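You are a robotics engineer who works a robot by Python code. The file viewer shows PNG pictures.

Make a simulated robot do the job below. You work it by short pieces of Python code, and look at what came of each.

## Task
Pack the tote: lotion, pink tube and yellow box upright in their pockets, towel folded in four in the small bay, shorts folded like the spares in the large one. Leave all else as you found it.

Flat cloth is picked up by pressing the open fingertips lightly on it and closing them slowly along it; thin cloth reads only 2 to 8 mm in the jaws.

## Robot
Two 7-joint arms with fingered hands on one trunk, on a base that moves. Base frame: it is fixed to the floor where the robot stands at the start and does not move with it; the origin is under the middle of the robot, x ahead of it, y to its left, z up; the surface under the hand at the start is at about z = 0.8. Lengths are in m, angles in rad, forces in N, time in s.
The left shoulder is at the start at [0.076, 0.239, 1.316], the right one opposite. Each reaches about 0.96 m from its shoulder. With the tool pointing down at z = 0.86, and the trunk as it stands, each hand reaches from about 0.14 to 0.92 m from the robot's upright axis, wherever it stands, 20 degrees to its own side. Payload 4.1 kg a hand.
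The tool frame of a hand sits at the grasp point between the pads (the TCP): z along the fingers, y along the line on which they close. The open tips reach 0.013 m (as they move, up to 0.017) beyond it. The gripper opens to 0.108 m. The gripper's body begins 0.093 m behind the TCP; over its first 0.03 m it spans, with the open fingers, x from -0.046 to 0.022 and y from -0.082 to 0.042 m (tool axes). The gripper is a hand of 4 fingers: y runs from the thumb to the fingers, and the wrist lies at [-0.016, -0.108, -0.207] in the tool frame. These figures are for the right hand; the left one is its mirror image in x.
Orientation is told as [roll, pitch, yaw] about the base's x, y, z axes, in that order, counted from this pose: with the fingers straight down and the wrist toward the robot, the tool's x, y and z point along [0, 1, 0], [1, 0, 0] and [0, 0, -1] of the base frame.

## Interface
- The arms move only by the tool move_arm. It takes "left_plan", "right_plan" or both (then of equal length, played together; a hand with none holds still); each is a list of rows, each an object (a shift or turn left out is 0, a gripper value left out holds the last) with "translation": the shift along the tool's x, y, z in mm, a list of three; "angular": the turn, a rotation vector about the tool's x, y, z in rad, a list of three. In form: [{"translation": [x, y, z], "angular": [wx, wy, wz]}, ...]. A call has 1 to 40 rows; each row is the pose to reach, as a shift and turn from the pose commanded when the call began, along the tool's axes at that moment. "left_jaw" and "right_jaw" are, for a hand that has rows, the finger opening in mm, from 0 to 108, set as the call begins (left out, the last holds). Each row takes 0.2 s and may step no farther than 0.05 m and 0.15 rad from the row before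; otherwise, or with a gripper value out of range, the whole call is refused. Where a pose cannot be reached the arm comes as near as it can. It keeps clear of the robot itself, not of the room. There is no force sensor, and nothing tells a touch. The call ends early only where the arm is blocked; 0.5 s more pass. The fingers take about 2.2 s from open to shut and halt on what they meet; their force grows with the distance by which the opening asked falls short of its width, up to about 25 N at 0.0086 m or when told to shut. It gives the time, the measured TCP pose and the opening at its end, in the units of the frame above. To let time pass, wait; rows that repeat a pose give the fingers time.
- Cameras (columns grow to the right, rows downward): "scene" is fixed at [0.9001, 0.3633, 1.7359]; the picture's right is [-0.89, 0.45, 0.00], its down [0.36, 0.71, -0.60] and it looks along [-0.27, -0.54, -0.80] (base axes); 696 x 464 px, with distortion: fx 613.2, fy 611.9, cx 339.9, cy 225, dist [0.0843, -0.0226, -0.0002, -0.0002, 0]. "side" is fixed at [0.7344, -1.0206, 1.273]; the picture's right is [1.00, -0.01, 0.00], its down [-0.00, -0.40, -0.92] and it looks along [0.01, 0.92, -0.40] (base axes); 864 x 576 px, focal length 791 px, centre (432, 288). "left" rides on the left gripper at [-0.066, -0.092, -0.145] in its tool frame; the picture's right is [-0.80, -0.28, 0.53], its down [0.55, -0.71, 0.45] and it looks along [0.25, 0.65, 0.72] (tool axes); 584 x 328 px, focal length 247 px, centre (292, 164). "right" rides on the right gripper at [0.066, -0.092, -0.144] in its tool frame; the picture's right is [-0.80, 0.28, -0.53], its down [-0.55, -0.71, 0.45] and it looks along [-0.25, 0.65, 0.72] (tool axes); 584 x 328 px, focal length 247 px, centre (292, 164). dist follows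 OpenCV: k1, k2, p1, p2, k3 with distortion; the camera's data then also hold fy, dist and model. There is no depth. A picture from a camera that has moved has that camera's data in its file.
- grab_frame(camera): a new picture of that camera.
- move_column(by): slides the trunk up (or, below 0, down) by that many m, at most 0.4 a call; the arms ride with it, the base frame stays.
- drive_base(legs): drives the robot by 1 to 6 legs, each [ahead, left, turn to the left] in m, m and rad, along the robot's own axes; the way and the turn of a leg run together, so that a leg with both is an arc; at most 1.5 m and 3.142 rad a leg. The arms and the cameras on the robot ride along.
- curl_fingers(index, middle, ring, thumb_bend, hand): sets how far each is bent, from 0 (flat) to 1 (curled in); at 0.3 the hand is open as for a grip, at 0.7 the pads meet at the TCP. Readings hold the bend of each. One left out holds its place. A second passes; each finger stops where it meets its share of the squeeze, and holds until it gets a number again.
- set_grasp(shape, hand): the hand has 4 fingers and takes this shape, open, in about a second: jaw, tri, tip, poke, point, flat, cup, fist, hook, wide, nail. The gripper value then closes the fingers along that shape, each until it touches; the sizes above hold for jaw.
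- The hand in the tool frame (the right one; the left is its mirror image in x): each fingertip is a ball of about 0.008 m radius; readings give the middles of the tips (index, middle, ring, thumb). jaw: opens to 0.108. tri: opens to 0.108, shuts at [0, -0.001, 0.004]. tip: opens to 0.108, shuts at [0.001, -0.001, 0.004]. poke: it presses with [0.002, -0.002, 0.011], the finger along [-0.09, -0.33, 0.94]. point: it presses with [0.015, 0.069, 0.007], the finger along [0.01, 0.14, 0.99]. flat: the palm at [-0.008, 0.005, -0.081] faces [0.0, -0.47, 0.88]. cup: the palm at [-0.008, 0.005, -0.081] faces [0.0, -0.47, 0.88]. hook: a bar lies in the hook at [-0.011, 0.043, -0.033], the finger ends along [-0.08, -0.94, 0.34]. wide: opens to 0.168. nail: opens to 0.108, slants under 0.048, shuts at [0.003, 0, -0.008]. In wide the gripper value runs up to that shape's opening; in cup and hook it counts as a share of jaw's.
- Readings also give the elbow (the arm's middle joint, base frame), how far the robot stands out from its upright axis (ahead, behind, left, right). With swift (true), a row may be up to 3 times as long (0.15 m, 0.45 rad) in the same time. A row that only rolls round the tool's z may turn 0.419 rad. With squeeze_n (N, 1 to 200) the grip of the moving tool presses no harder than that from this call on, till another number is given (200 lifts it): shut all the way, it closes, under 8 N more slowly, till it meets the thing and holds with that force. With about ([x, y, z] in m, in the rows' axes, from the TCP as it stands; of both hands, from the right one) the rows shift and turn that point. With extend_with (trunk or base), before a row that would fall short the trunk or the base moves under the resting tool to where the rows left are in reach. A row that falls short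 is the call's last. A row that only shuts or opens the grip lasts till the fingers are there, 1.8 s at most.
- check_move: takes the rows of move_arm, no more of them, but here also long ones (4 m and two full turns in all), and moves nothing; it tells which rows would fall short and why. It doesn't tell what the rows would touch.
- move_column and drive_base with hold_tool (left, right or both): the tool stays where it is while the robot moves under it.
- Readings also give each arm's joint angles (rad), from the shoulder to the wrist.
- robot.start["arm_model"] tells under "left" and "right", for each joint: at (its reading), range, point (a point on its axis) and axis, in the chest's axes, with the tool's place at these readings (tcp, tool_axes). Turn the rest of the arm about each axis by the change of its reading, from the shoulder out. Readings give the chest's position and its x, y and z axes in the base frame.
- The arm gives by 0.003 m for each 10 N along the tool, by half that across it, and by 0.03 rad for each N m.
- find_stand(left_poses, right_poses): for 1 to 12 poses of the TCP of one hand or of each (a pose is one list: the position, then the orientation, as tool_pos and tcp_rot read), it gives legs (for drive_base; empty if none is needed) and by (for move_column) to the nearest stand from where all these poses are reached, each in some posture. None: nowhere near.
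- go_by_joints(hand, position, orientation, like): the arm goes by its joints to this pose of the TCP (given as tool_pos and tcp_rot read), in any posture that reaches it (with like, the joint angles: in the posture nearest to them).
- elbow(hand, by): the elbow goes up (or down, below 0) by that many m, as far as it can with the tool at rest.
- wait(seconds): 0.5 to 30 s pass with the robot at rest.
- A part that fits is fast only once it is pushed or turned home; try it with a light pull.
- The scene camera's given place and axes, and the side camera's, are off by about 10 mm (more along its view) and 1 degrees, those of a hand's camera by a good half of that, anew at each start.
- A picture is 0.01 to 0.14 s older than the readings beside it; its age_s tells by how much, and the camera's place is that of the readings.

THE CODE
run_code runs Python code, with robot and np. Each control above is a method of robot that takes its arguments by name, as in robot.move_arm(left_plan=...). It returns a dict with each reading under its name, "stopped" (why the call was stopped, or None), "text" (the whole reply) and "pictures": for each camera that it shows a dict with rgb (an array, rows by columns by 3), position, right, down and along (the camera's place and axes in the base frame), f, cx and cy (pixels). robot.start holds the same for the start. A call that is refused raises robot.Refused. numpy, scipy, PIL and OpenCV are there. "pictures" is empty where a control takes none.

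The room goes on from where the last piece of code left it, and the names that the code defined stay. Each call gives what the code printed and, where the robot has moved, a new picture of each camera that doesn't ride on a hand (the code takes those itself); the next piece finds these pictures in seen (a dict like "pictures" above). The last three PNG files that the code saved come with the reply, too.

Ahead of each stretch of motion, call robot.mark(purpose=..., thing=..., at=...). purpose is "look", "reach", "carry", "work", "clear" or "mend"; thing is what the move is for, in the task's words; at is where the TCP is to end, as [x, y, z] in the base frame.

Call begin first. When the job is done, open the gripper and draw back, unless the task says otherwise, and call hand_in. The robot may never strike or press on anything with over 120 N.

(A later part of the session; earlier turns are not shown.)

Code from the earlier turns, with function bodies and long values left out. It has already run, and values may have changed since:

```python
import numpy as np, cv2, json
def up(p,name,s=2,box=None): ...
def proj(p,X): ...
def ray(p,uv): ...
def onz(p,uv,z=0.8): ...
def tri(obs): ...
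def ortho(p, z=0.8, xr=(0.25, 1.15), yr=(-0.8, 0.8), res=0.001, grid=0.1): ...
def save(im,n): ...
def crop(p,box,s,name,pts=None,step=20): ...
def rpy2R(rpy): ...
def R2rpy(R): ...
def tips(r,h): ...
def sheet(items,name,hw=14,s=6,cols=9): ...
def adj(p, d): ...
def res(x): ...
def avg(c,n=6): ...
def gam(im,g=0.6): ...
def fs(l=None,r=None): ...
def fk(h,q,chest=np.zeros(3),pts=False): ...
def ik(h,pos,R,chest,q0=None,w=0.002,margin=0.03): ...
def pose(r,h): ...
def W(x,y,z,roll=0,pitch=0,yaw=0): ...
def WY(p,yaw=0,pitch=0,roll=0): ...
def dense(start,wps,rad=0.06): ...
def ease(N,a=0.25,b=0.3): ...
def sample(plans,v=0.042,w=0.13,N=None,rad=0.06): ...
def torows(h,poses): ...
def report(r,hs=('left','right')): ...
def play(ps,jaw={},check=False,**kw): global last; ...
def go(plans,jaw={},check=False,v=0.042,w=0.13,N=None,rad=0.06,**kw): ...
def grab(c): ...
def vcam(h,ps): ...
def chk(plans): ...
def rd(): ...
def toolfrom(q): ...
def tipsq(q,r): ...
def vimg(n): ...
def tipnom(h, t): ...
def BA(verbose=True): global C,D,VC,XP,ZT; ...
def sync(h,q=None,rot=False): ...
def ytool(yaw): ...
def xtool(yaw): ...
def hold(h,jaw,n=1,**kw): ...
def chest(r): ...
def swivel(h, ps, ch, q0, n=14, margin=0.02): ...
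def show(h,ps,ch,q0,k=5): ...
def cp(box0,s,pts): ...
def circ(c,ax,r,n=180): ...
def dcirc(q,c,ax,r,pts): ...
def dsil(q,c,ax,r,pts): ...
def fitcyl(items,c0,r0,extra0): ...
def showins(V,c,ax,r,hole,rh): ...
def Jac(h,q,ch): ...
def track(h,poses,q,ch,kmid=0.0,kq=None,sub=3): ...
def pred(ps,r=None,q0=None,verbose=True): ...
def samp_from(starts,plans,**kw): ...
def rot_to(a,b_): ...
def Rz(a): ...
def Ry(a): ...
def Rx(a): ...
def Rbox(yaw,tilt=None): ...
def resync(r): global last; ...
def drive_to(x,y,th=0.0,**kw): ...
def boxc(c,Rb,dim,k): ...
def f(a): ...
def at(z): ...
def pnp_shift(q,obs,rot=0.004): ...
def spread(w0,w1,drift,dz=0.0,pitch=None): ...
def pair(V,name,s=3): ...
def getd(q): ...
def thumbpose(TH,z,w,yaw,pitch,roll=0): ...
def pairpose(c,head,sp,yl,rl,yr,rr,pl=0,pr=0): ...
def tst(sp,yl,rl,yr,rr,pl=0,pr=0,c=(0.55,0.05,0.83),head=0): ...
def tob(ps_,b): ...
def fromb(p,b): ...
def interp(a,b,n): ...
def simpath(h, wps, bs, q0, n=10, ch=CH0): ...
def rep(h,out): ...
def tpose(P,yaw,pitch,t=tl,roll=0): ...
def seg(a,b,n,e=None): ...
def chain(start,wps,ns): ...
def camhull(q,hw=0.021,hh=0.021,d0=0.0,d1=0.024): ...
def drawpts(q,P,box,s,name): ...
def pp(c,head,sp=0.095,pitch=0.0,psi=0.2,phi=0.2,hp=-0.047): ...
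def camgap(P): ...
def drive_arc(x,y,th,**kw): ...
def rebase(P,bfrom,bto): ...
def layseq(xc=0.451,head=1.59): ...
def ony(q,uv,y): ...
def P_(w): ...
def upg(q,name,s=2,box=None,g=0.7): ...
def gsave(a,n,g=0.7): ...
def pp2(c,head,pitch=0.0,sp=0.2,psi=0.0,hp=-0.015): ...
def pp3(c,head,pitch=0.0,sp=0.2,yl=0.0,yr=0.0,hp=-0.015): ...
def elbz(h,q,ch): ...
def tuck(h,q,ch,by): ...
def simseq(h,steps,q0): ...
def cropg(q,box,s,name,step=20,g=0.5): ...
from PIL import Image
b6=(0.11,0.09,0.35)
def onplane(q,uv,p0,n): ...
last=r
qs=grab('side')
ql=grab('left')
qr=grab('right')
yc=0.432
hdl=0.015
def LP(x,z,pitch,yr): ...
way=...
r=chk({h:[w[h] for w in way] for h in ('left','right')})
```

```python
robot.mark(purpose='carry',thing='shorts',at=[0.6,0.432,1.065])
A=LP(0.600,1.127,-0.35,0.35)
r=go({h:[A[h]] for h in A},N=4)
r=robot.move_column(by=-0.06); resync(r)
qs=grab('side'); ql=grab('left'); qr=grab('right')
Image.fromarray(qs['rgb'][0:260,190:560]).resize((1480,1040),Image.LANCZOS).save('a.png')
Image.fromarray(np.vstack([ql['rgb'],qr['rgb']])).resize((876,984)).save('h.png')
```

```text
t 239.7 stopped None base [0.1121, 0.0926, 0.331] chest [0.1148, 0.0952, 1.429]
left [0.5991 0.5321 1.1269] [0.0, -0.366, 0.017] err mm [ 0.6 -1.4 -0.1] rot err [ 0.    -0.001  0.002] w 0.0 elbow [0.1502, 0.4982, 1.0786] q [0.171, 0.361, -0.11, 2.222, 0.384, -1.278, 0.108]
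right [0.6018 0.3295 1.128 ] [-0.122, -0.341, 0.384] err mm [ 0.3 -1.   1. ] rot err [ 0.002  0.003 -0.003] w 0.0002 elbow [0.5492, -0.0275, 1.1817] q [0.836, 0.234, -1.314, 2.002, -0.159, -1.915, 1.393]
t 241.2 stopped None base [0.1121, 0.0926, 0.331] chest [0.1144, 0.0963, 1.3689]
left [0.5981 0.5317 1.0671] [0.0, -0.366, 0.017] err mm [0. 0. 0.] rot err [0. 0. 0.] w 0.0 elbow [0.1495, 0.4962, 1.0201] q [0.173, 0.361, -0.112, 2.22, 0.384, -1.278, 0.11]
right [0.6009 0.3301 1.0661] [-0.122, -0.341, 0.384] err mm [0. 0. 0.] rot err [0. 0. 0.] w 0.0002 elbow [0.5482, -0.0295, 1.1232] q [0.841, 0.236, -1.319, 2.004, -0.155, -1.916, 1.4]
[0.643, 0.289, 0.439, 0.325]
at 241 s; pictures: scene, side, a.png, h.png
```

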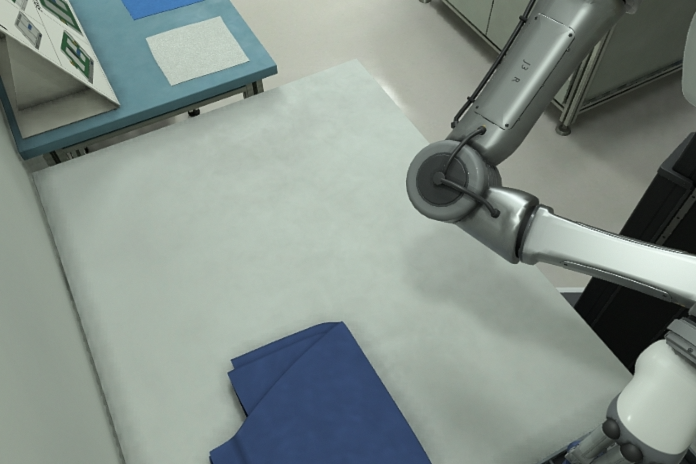

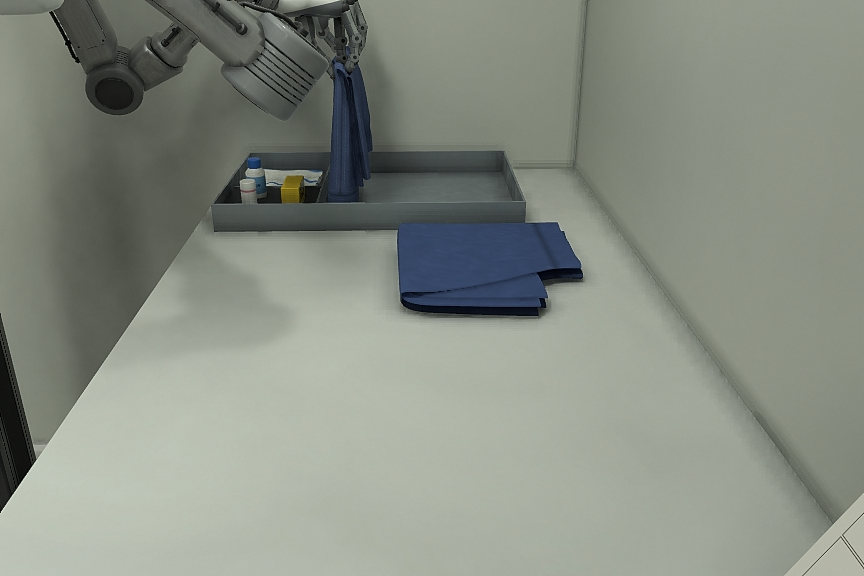

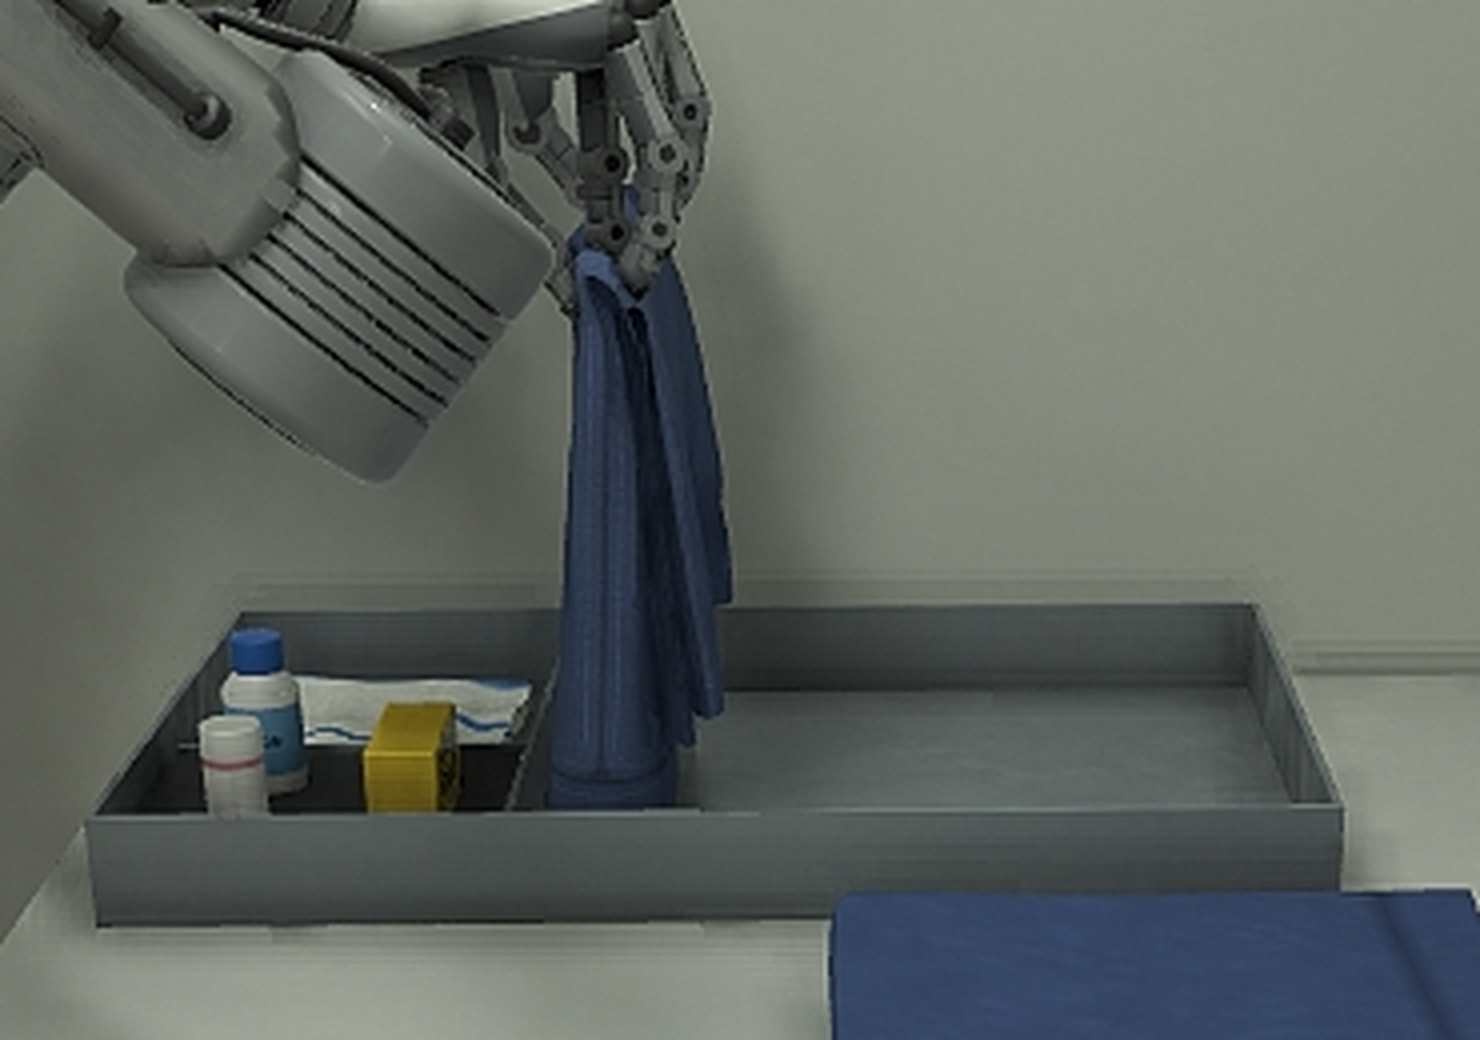

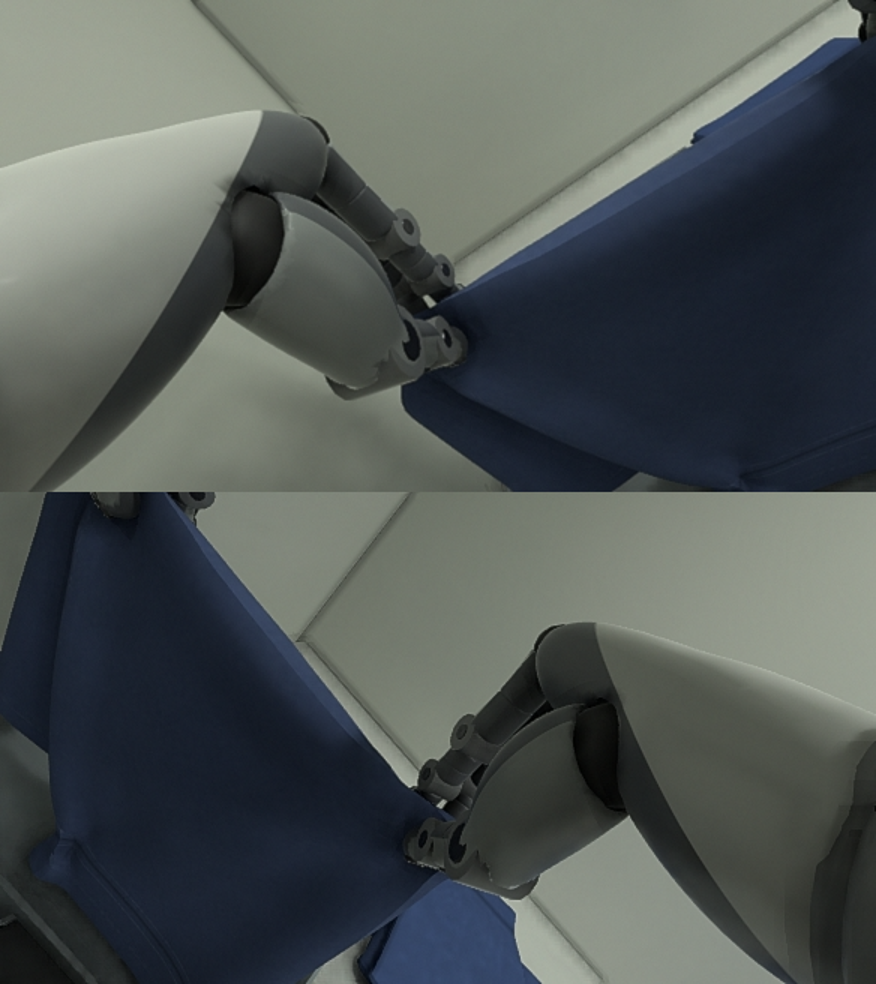

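```python
robot.mark(purpose='carry',thing='shorts',at=[0.645,0.432,1.003])
tr=[(0.594,1.069,-0.35),(0.583,1.071,-0.36),(0.573,1.071,-0.37),(0.568,1.068,-0.38),(0.568,1.063,-0.38),(0.573,1.060,-0.37),(0.584,1.058,-0.36),(0.597,1.054,-0.33),(0.610,1.046,-0.29),(0.621,1.035,-0.24),(0.631,1.023,-0.19),(0.639,1.012,-0.15),(0.645,1.004,-0.13),(0.647,1.001,-0.12)]
rows=[LP(x,z,p,0.35) for x,z,p in tr]
ps={h:[w[h] for w in rows] for h in ('left','right')}
r=play(ps,check=True)
```

```text
14 rows: every row is in reach
left fingertips at the last pose, as now bent (base frame): [[0.648, 0.525, 0.996], [0.65, 0.545, 0.994], [0.647, 0.562, 0.999], [0.629, 0.536, 0.994]]
right fingertips at the last pose, as now bent (base frame): [[0.645, 0.337, 0.999], [0.656, 0.318, 0.999], [0.66, 0.304, 1.004], [0.631, 0.322, 0.997]]
at 241 s; pictures: scene, side
```

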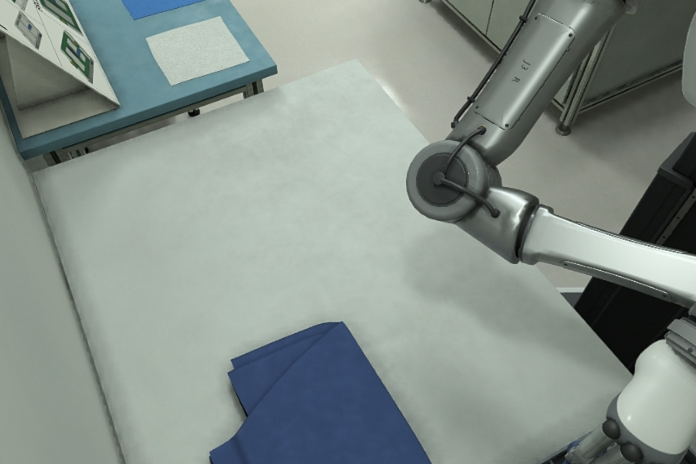

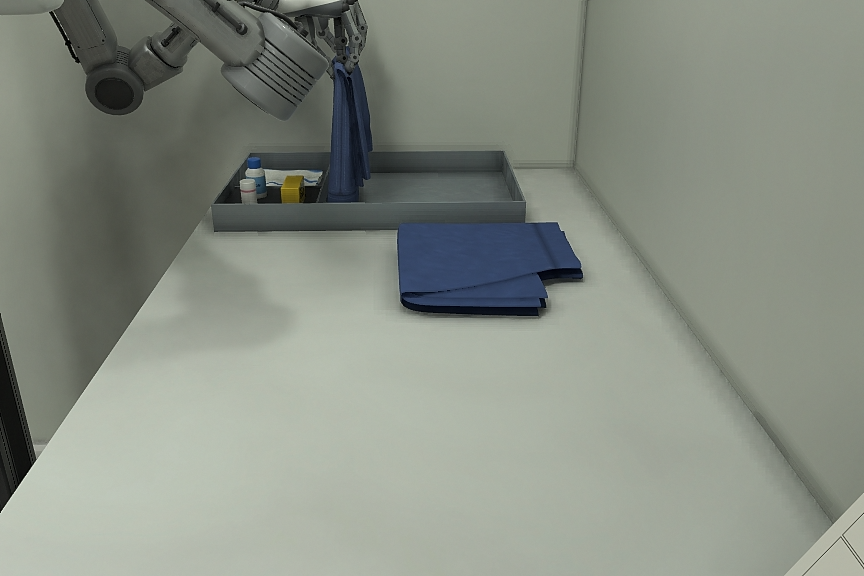

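```python
r=play(ps)
def look3():
    global qs,ql,qr
    qs=grab('side'); ql=grab('left'); qr=grab('right')
    Image.fromarray(qs['rgb'][40:250,240:560]).resize((1280,840),Image.LANCZOS).save('a.png')
    Image.fromarray(np.vstack([ql['rgb'],qr['rgb']])).resize((1168,1312),Image.LANCZOS).save('h.png')
look3()
```

```text
t 244.7 stopped None base [0.112, 0.0926, 0.331] chest [0.1149, 0.0961, 1.3693]
left [0.6455 0.534  0.9995] [0.004, -0.132, 0.014] err mm [ 0.   0.5 -1.5] rot err [ 0.004  0.003 -0.   ] w 0.0 elbow [0.2084, 0.5026, 1.0367] q [0.318, 0.353, -0.202, 1.934, 0.379, -1.347, 0.122]
right [0.6493 0.3309 1.0032] [-0.048, -0.128, 0.371] err mm [0.8 0.4 2.2] rot err [-0.006 -0.003  0.002] w 0.0002 elbow [0.5478, -0.0564, 1.1165] q [0.792, 0.29, -1.201, 1.852, 0.061, -1.674, 1.372]
at 245 s; pictures: scene, side, a.png, h.png
```

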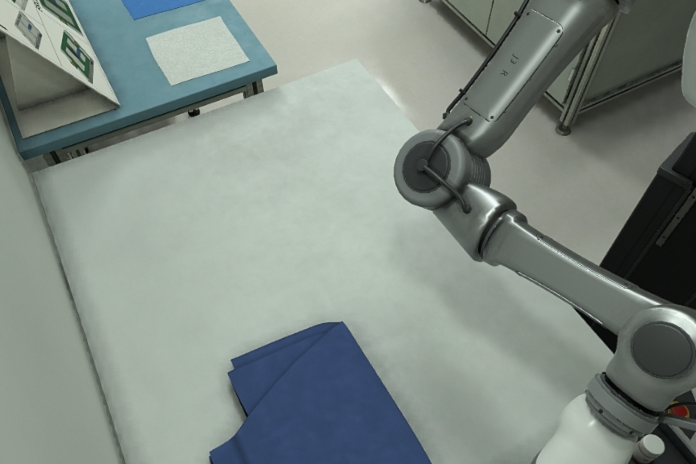

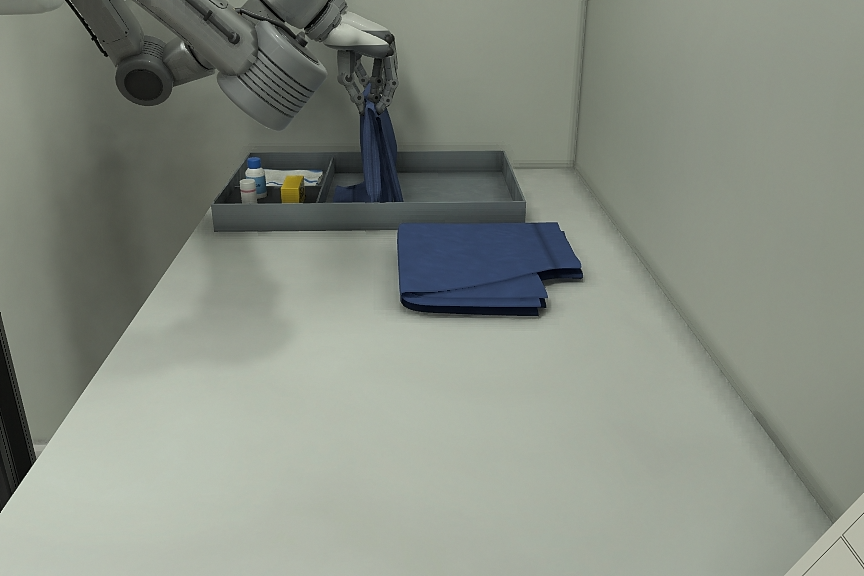

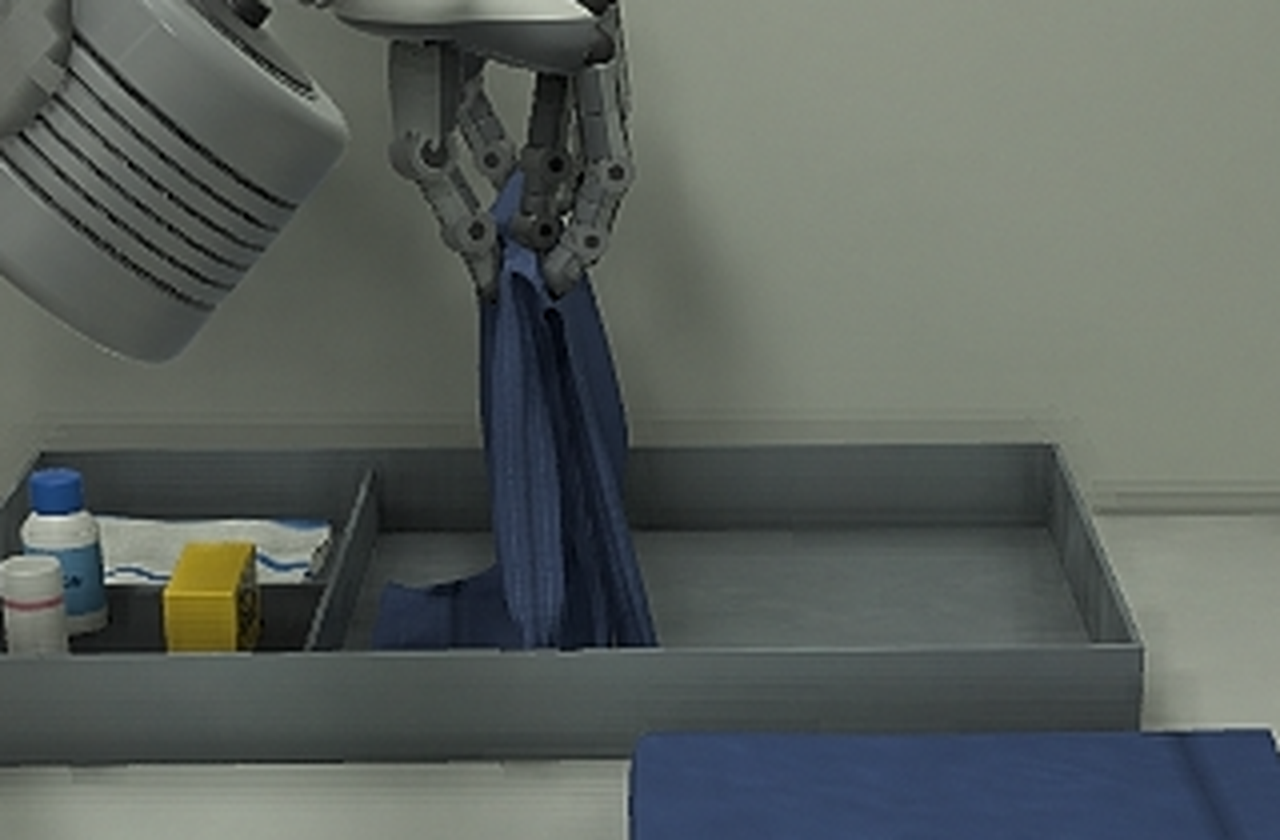

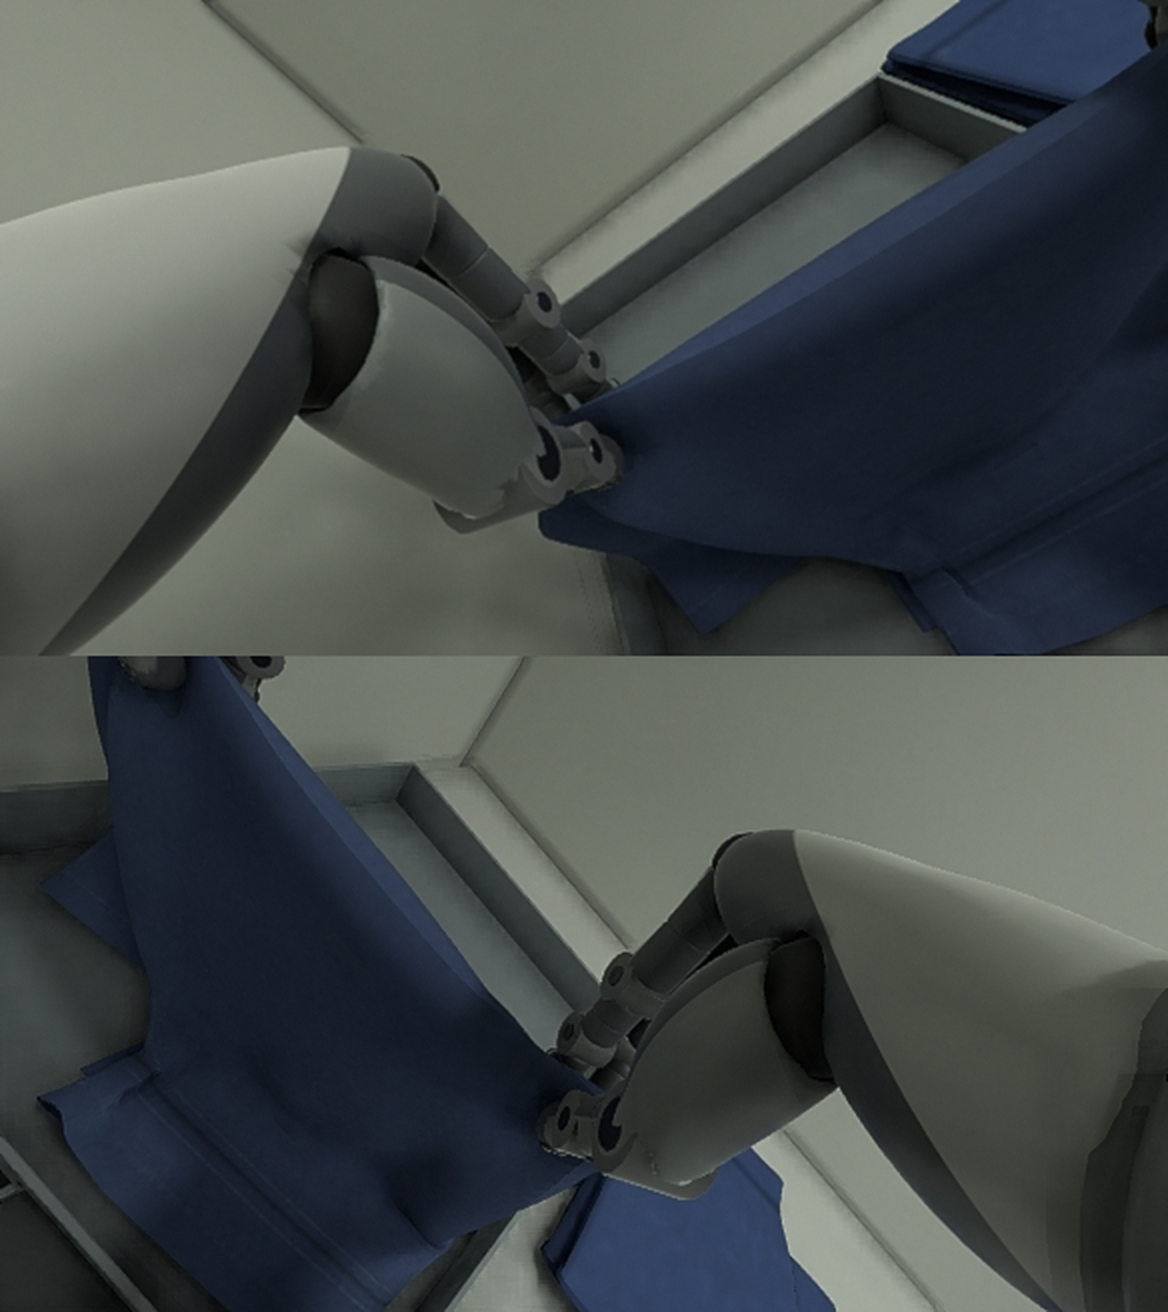

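```python
print('hem hip',tri([(ql,(353.5,317)),(qr,(21,115))]))
print('waist hip',onz(qr,(18.5,221),0.81).round(3),'waist edge mid',onz(qr,(45,275),0.81).round(3),onz(qr,(95,326),0.81).round(3))
print('far back rim',onz(qr,(206.5,55),0.848).round(3),'floor',onz(qr,(198,72),0.804).round(3))
print('near back rim',onz(ql,(440,37.5),0.848).round(3),'floor',onz(ql,(442,60),0.804).round(3), 'near rim', onz(ql,(512,64),0.848).round(3))
print('near rim (R)',onz(qr,(257,278),0.848).round(3),onz(qr,(222,326),0.848).round(3))
print('divider',onz(qr,(2,243),0.84).round(3),onz(qr,(78,326),0.84).round(3))
print('seam leg',ony(qs,(404,201),0.30).round(3),'waist seam',ony(qs,(367,199),0.29).round(3),ony(qs,(380,199),0.29).round(3))
gsave(ortho(qr,0.81,(0.5,0.95),(0.22,0.66),0.0005,0.05),'b.png') if False else None
```

```text
hem hip (array([0.6122, 0.5785, 0.8224]), [array([-0., -0.]), array([-0.,  0.])])
waist hip [0.561 0.478 0.81 ] waist edge mid [0.552 0.422 0.81 ] [0.556 0.358 0.81 ]
far back rim [0.895 0.618 0.848] floor [0.896 0.618 0.804]
near back rim [0.903 0.275 0.848] floor [0.907 0.278 0.804] near rim [0.776 0.271 0.848]
near rim (R) [0.684 0.277 0.848] [0.621 0.276 0.848]
divider [0.542 0.455 0.84 ] [0.545 0.367 0.84 ]
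seam leg [0.696 0.3   0.842] waist seam [0.633 0.29  0.849] [0.655 0.29  0.849]
at 245 s; pictures: none, as the robot has not moved
```

```python
robot.mark(purpose='carry',thing='shorts',at=[0.668,0.432,0.996])
A=LP(0.668,0.997,0.03,0.1); print(camgap(A))
ps=sample({h:[A[h]] for h in A},N=5)
r=play(ps,check=True)
if 'every row is in reach' in r['text']:
    r=play(ps); look3()
```

```text
0.03636981741757001
5 rows: every row is in reach
left fingertips at the last pose, as now bent (base frame): [[0.668, 0.525, 0.992], [0.67, 0.546, 0.99], [0.668, 0.562, 0.995], [0.649, 0.535, 0.993]]
right fingertips at the last pose, as now bent (base frame): [[0.668, 0.338, 0.996], [0.672, 0.317, 0.994], [0.674, 0.302, 0.999], [0.65, 0.326, 0.996]]
t 246.8 stopped None base [0.112, 0.0926, 0.331] chest [0.1154, 0.0965, 1.3696]
left [0.6677 0.5349 0.9963] [0.003, 0.01, 0.015] err mm [ 1.2  1.4 -0.7] rot err [ 0.003 -0.005 -0.   ] w 0.0 elbow [0.2519, 0.5126, 1.0594] q [0.445, 0.354, -0.236, 1.801, 0.414, -1.47, 0.147]
right [0.6706 0.3292 0.9994] [0.002, 0.009, 0.121] err mm [ 1.1 -1.3  2.4] rot err [-0.    -0.006  0.006] w 0.0002 elbow [0.5368, -0.028, 1.1121] q [0.792, 0.209, -1.063, 1.73, 0.159, -1.782, 1.459]
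at 247 s; pictures: scene, side, a.png, h.png
```

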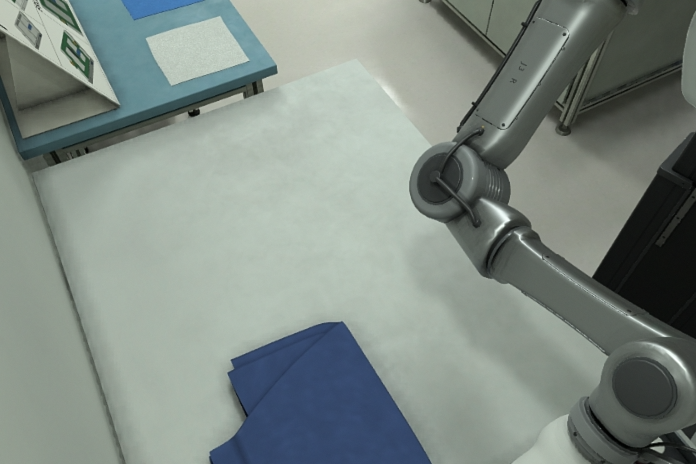

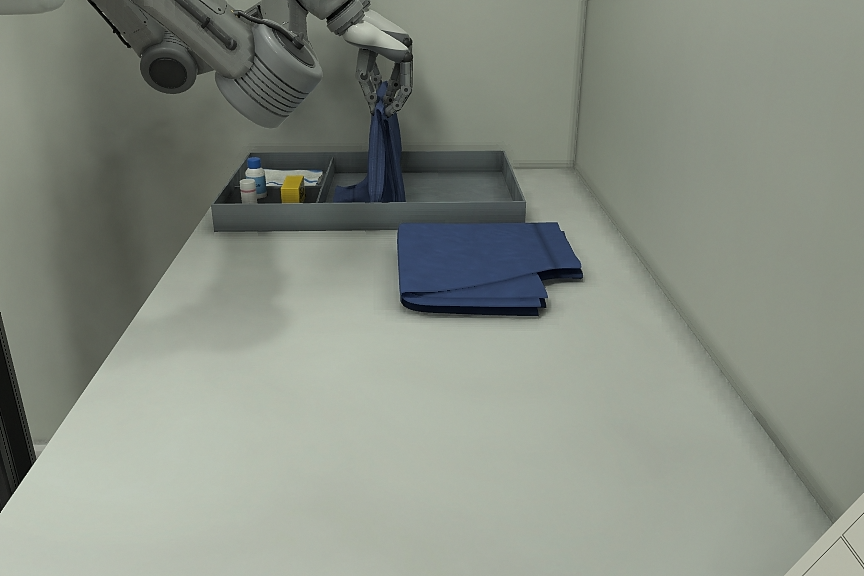

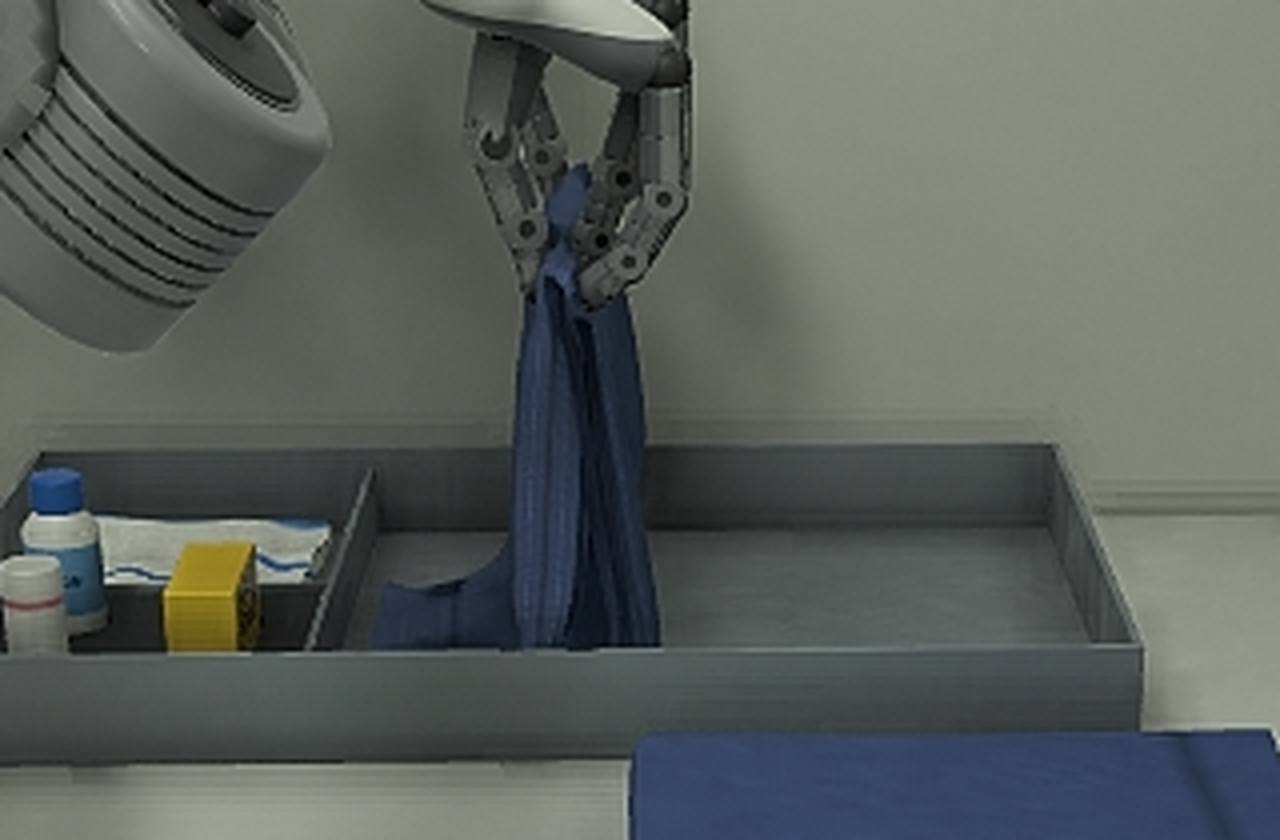

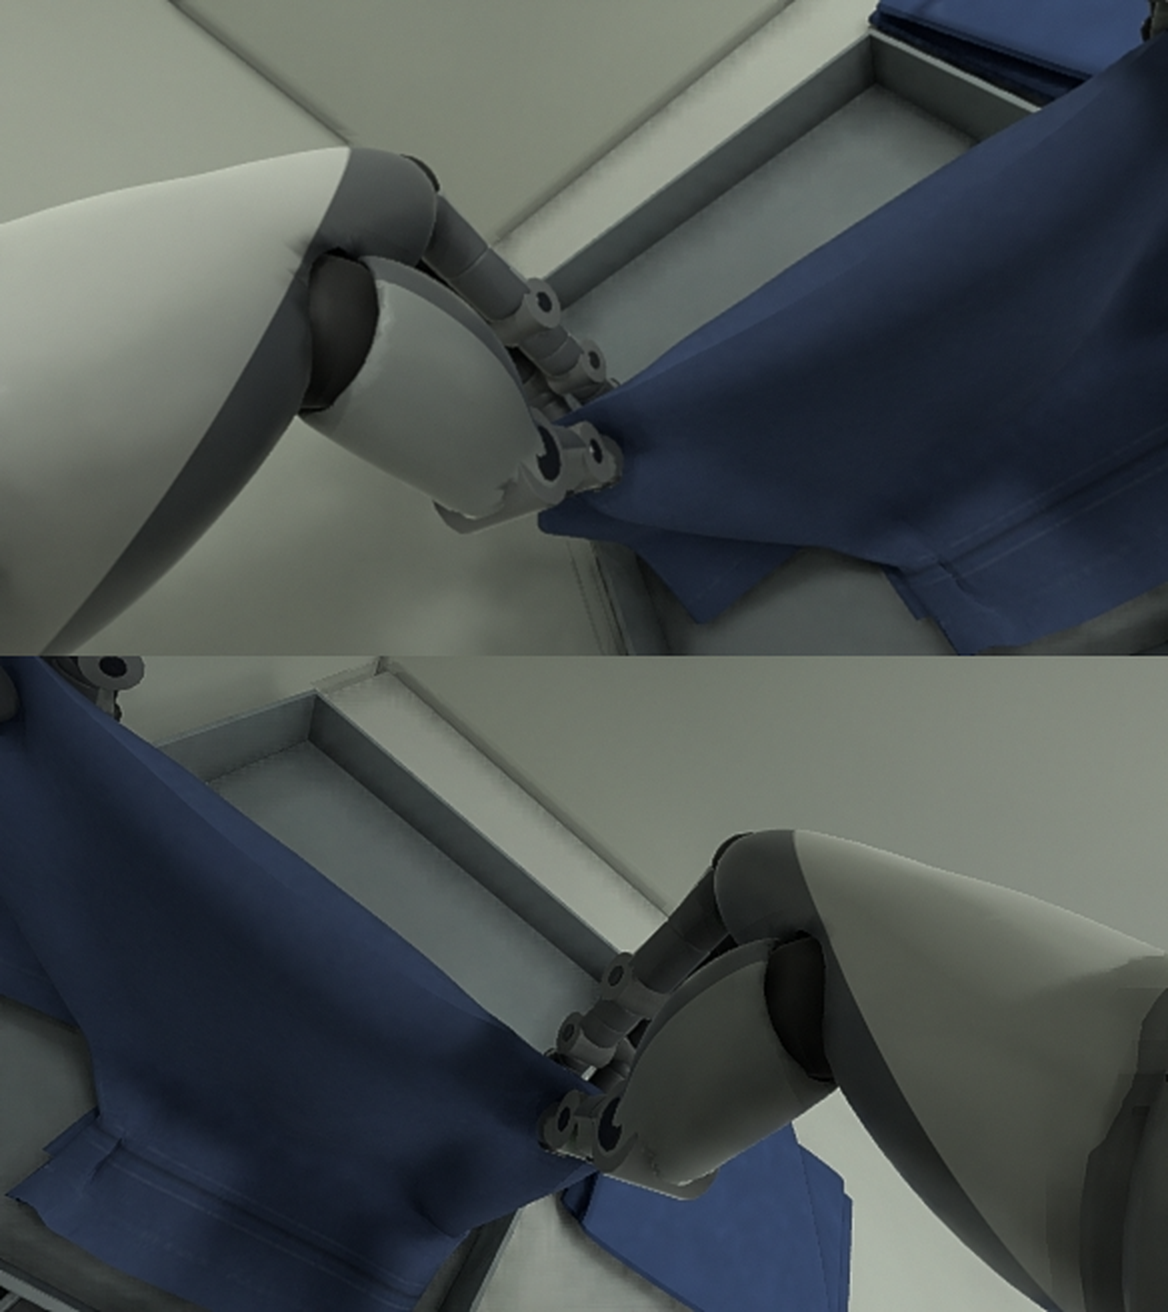

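```python
print('hem hip',onz(ql,(351.5,311),0.81).round(3),onz(ql,(351.5,311),0.82).round(3))
robot.mark(purpose='carry',thing='shorts',at=[0.745,0.432,0.972])
A=LP(0.70,0.990,0.03,0.1); B=LP(0.725,0.984,0.03,0.1); Cc=LP(0.745,0.972,0.03,0.1)
r=go({h:[A[h],B[h],Cc[h]] for h in A},N=7,rad=0.02); look3()
```

```text
hem hip [0.616 0.585 0.81 ] [0.615 0.582 0.82 ]
t 249.1 stopped None base [0.112, 0.0926, 0.331] chest [0.1162, 0.0967, 1.3697]
left [0.7449 0.5325 0.9703] [-0.001, 0.013, 0.012] err mm [ 1.4 -1.  -1.7] rot err [-0.001 -0.002 -0.003] w 0.0 elbow [0.3106, 0.4981, 1.0856] q [0.599, 0.302, -0.281, 1.475, 0.408, -1.306, 0.117]
right [0.7479 0.3314 0.9739] [-0.003, 0.012, 0.115] err mm [1.4 0.9 1.9] rot err [-0.006 -0.004  0.   ] w 0.0002 elbow [0.5575, -0.0246, 1.1336] q [0.852, 0.232, -1.033, 1.501, 0.216, -1.578, 1.4]
at 249 s; pictures: scene, side, a.png, h.png
```

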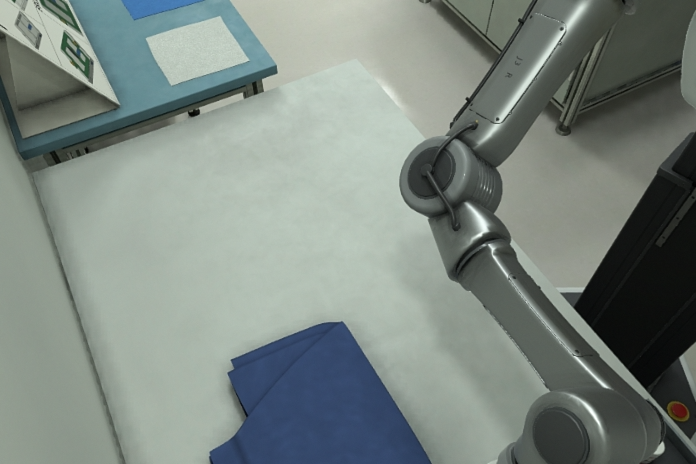

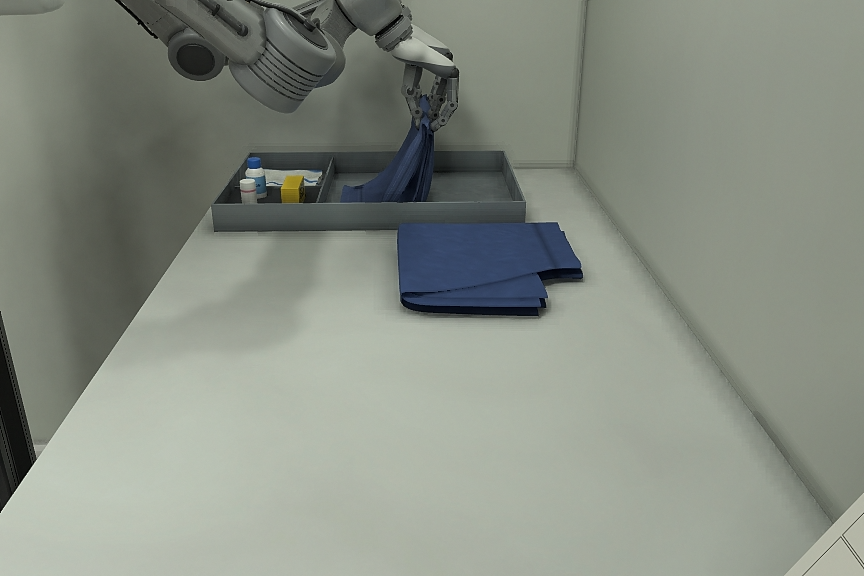

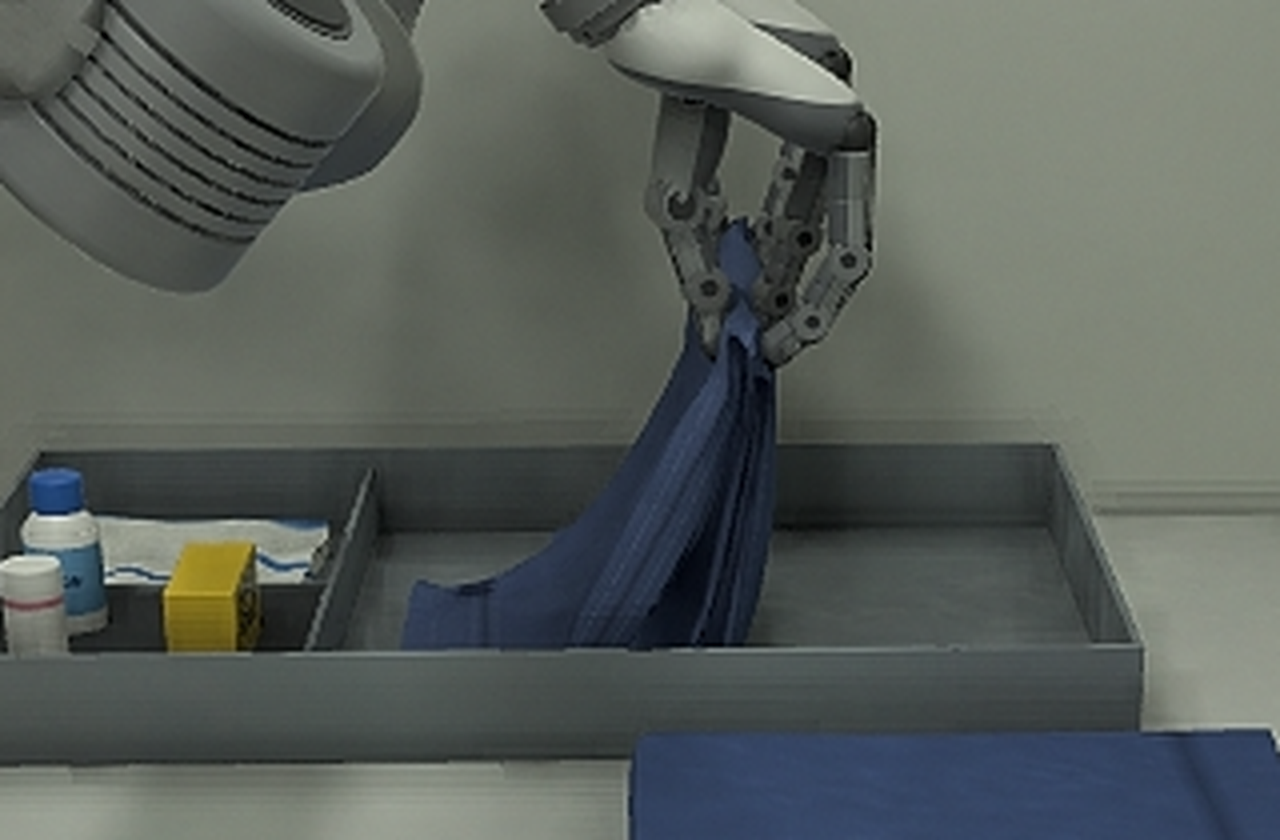

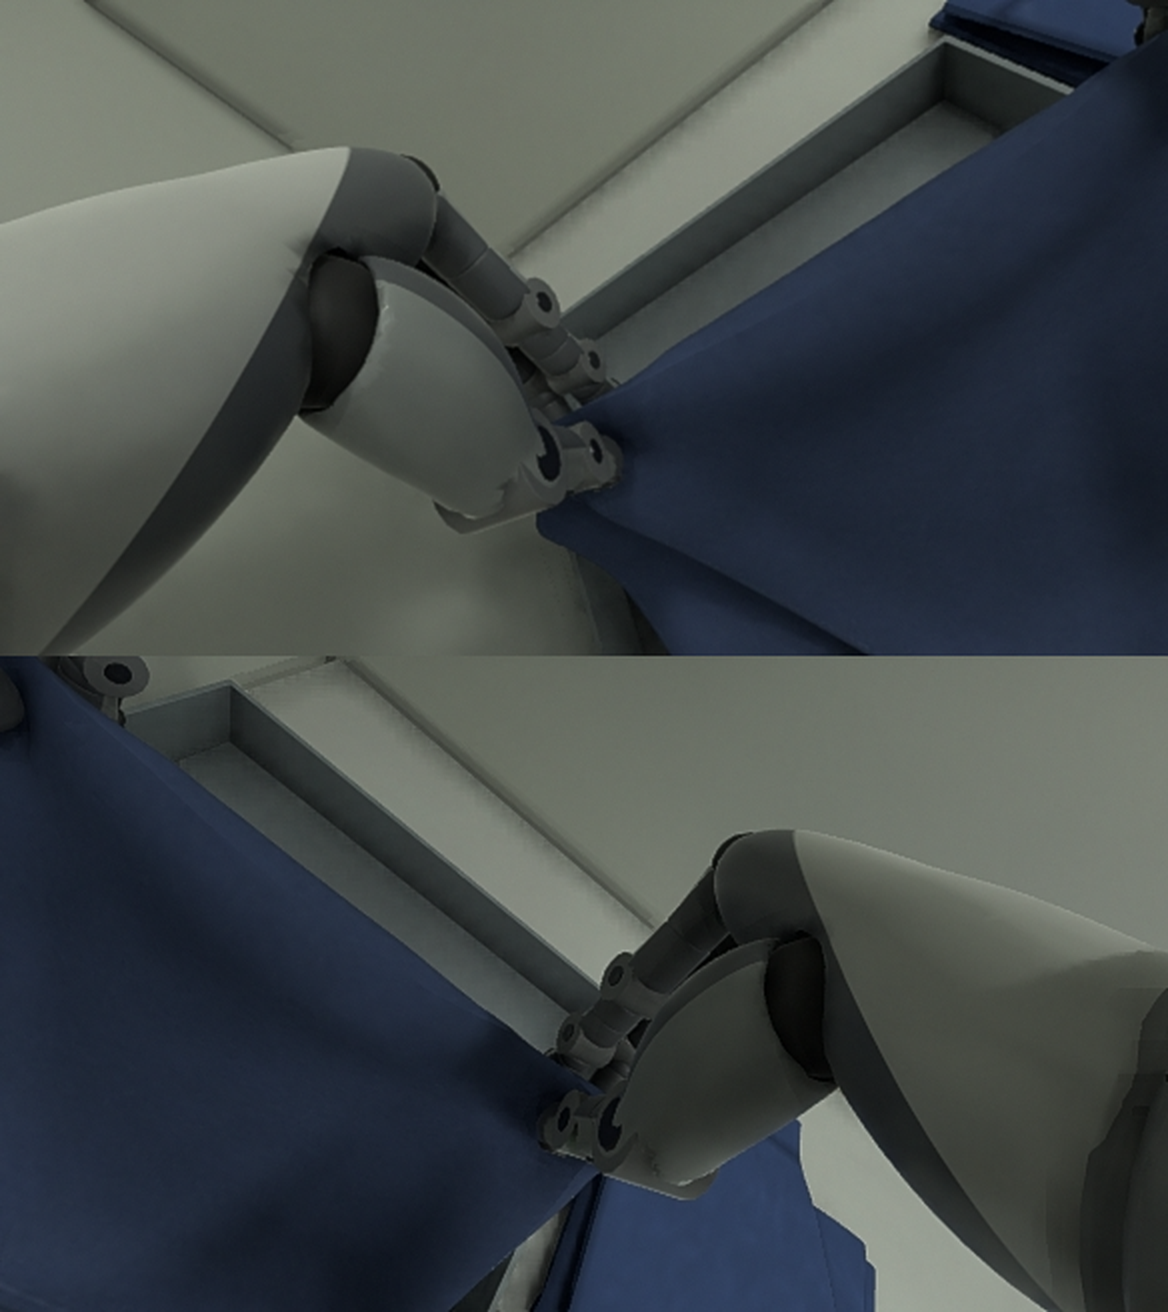

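```python
robot.mark(purpose='carry',thing='shorts',at=[0.866,0.432,0.842])
way=[LP(0.785,0.935,-0.05,0.12),LP(0.83,0.89,-0.22,0.16),LP(0.868,0.856,-0.38,0.2),LP(0.868,0.844,-0.42,0.2)]
print([round(camgap(w),3) for w in way])
ps=sample({h:[w[h] for w in way] for h in ('left','right')},v=0.022,w=0.08,rad=0.01)
r=play(ps,check=True)
```

```text
[np.float64(0.039), np.float64(0.044), np.float64(0.049), np.float64(0.049)]
11 rows: every row is in reach
left fingertips at the last pose, as now bent (base frame): [[0.87, 0.525, 0.84], [0.872, 0.546, 0.839], [0.868, 0.562, 0.842], [0.852, 0.536, 0.833]]
right fingertips at the last pose, as now bent (base frame): [[0.869, 0.337, 0.843], [0.876, 0.318, 0.843], [0.877, 0.303, 0.849], [0.854, 0.325, 0.835]]
at 249 s; pictures: scene, side
```

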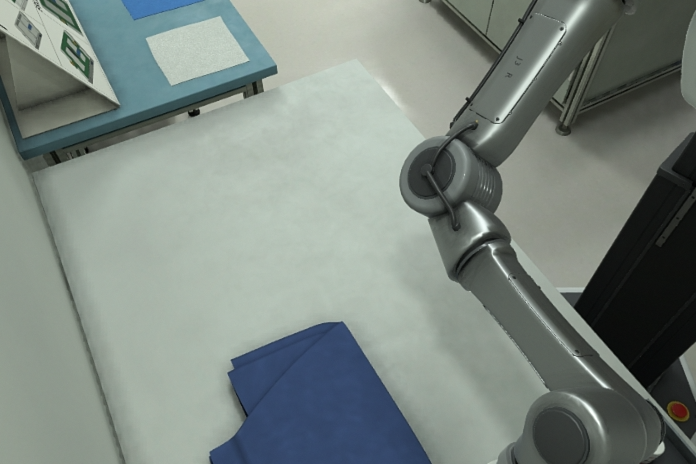

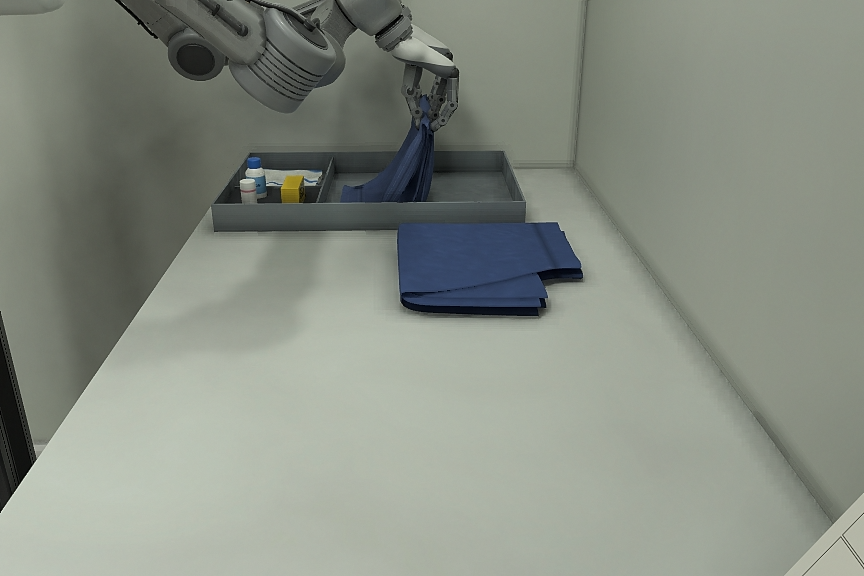

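```python
r=play(ps); look3()
```

```text
t 252.7 stopped None base [0.1121, 0.0926, 0.331] chest [0.1162, 0.0963, 1.3697]
left [0.8678 0.535  0.8448] [-0.001, -0.434, 0.012] err mm [1.3 1.5 0.8] rot err [-0.001  0.001 -0.003] w 0.0 elbow [0.3744, 0.4479, 1.1146] q [0.764, 0.166, -0.384, 0.634, 0.649, -0.225, -0.201]
right [0.8704 0.329  0.8469] [-0.088, -0.425, 0.231] err mm [ 0.9 -1.5  2.9] rot err [ 0.001  0.001 -0.003] w 0.0002 elbow [0.524, 0.0181, 1.1187] q [0.848, 0.101, -1.302, 0.703, -0.325, -0.881, 1.772]
at 253 s; pictures: scene, side, a.png, h.png
```

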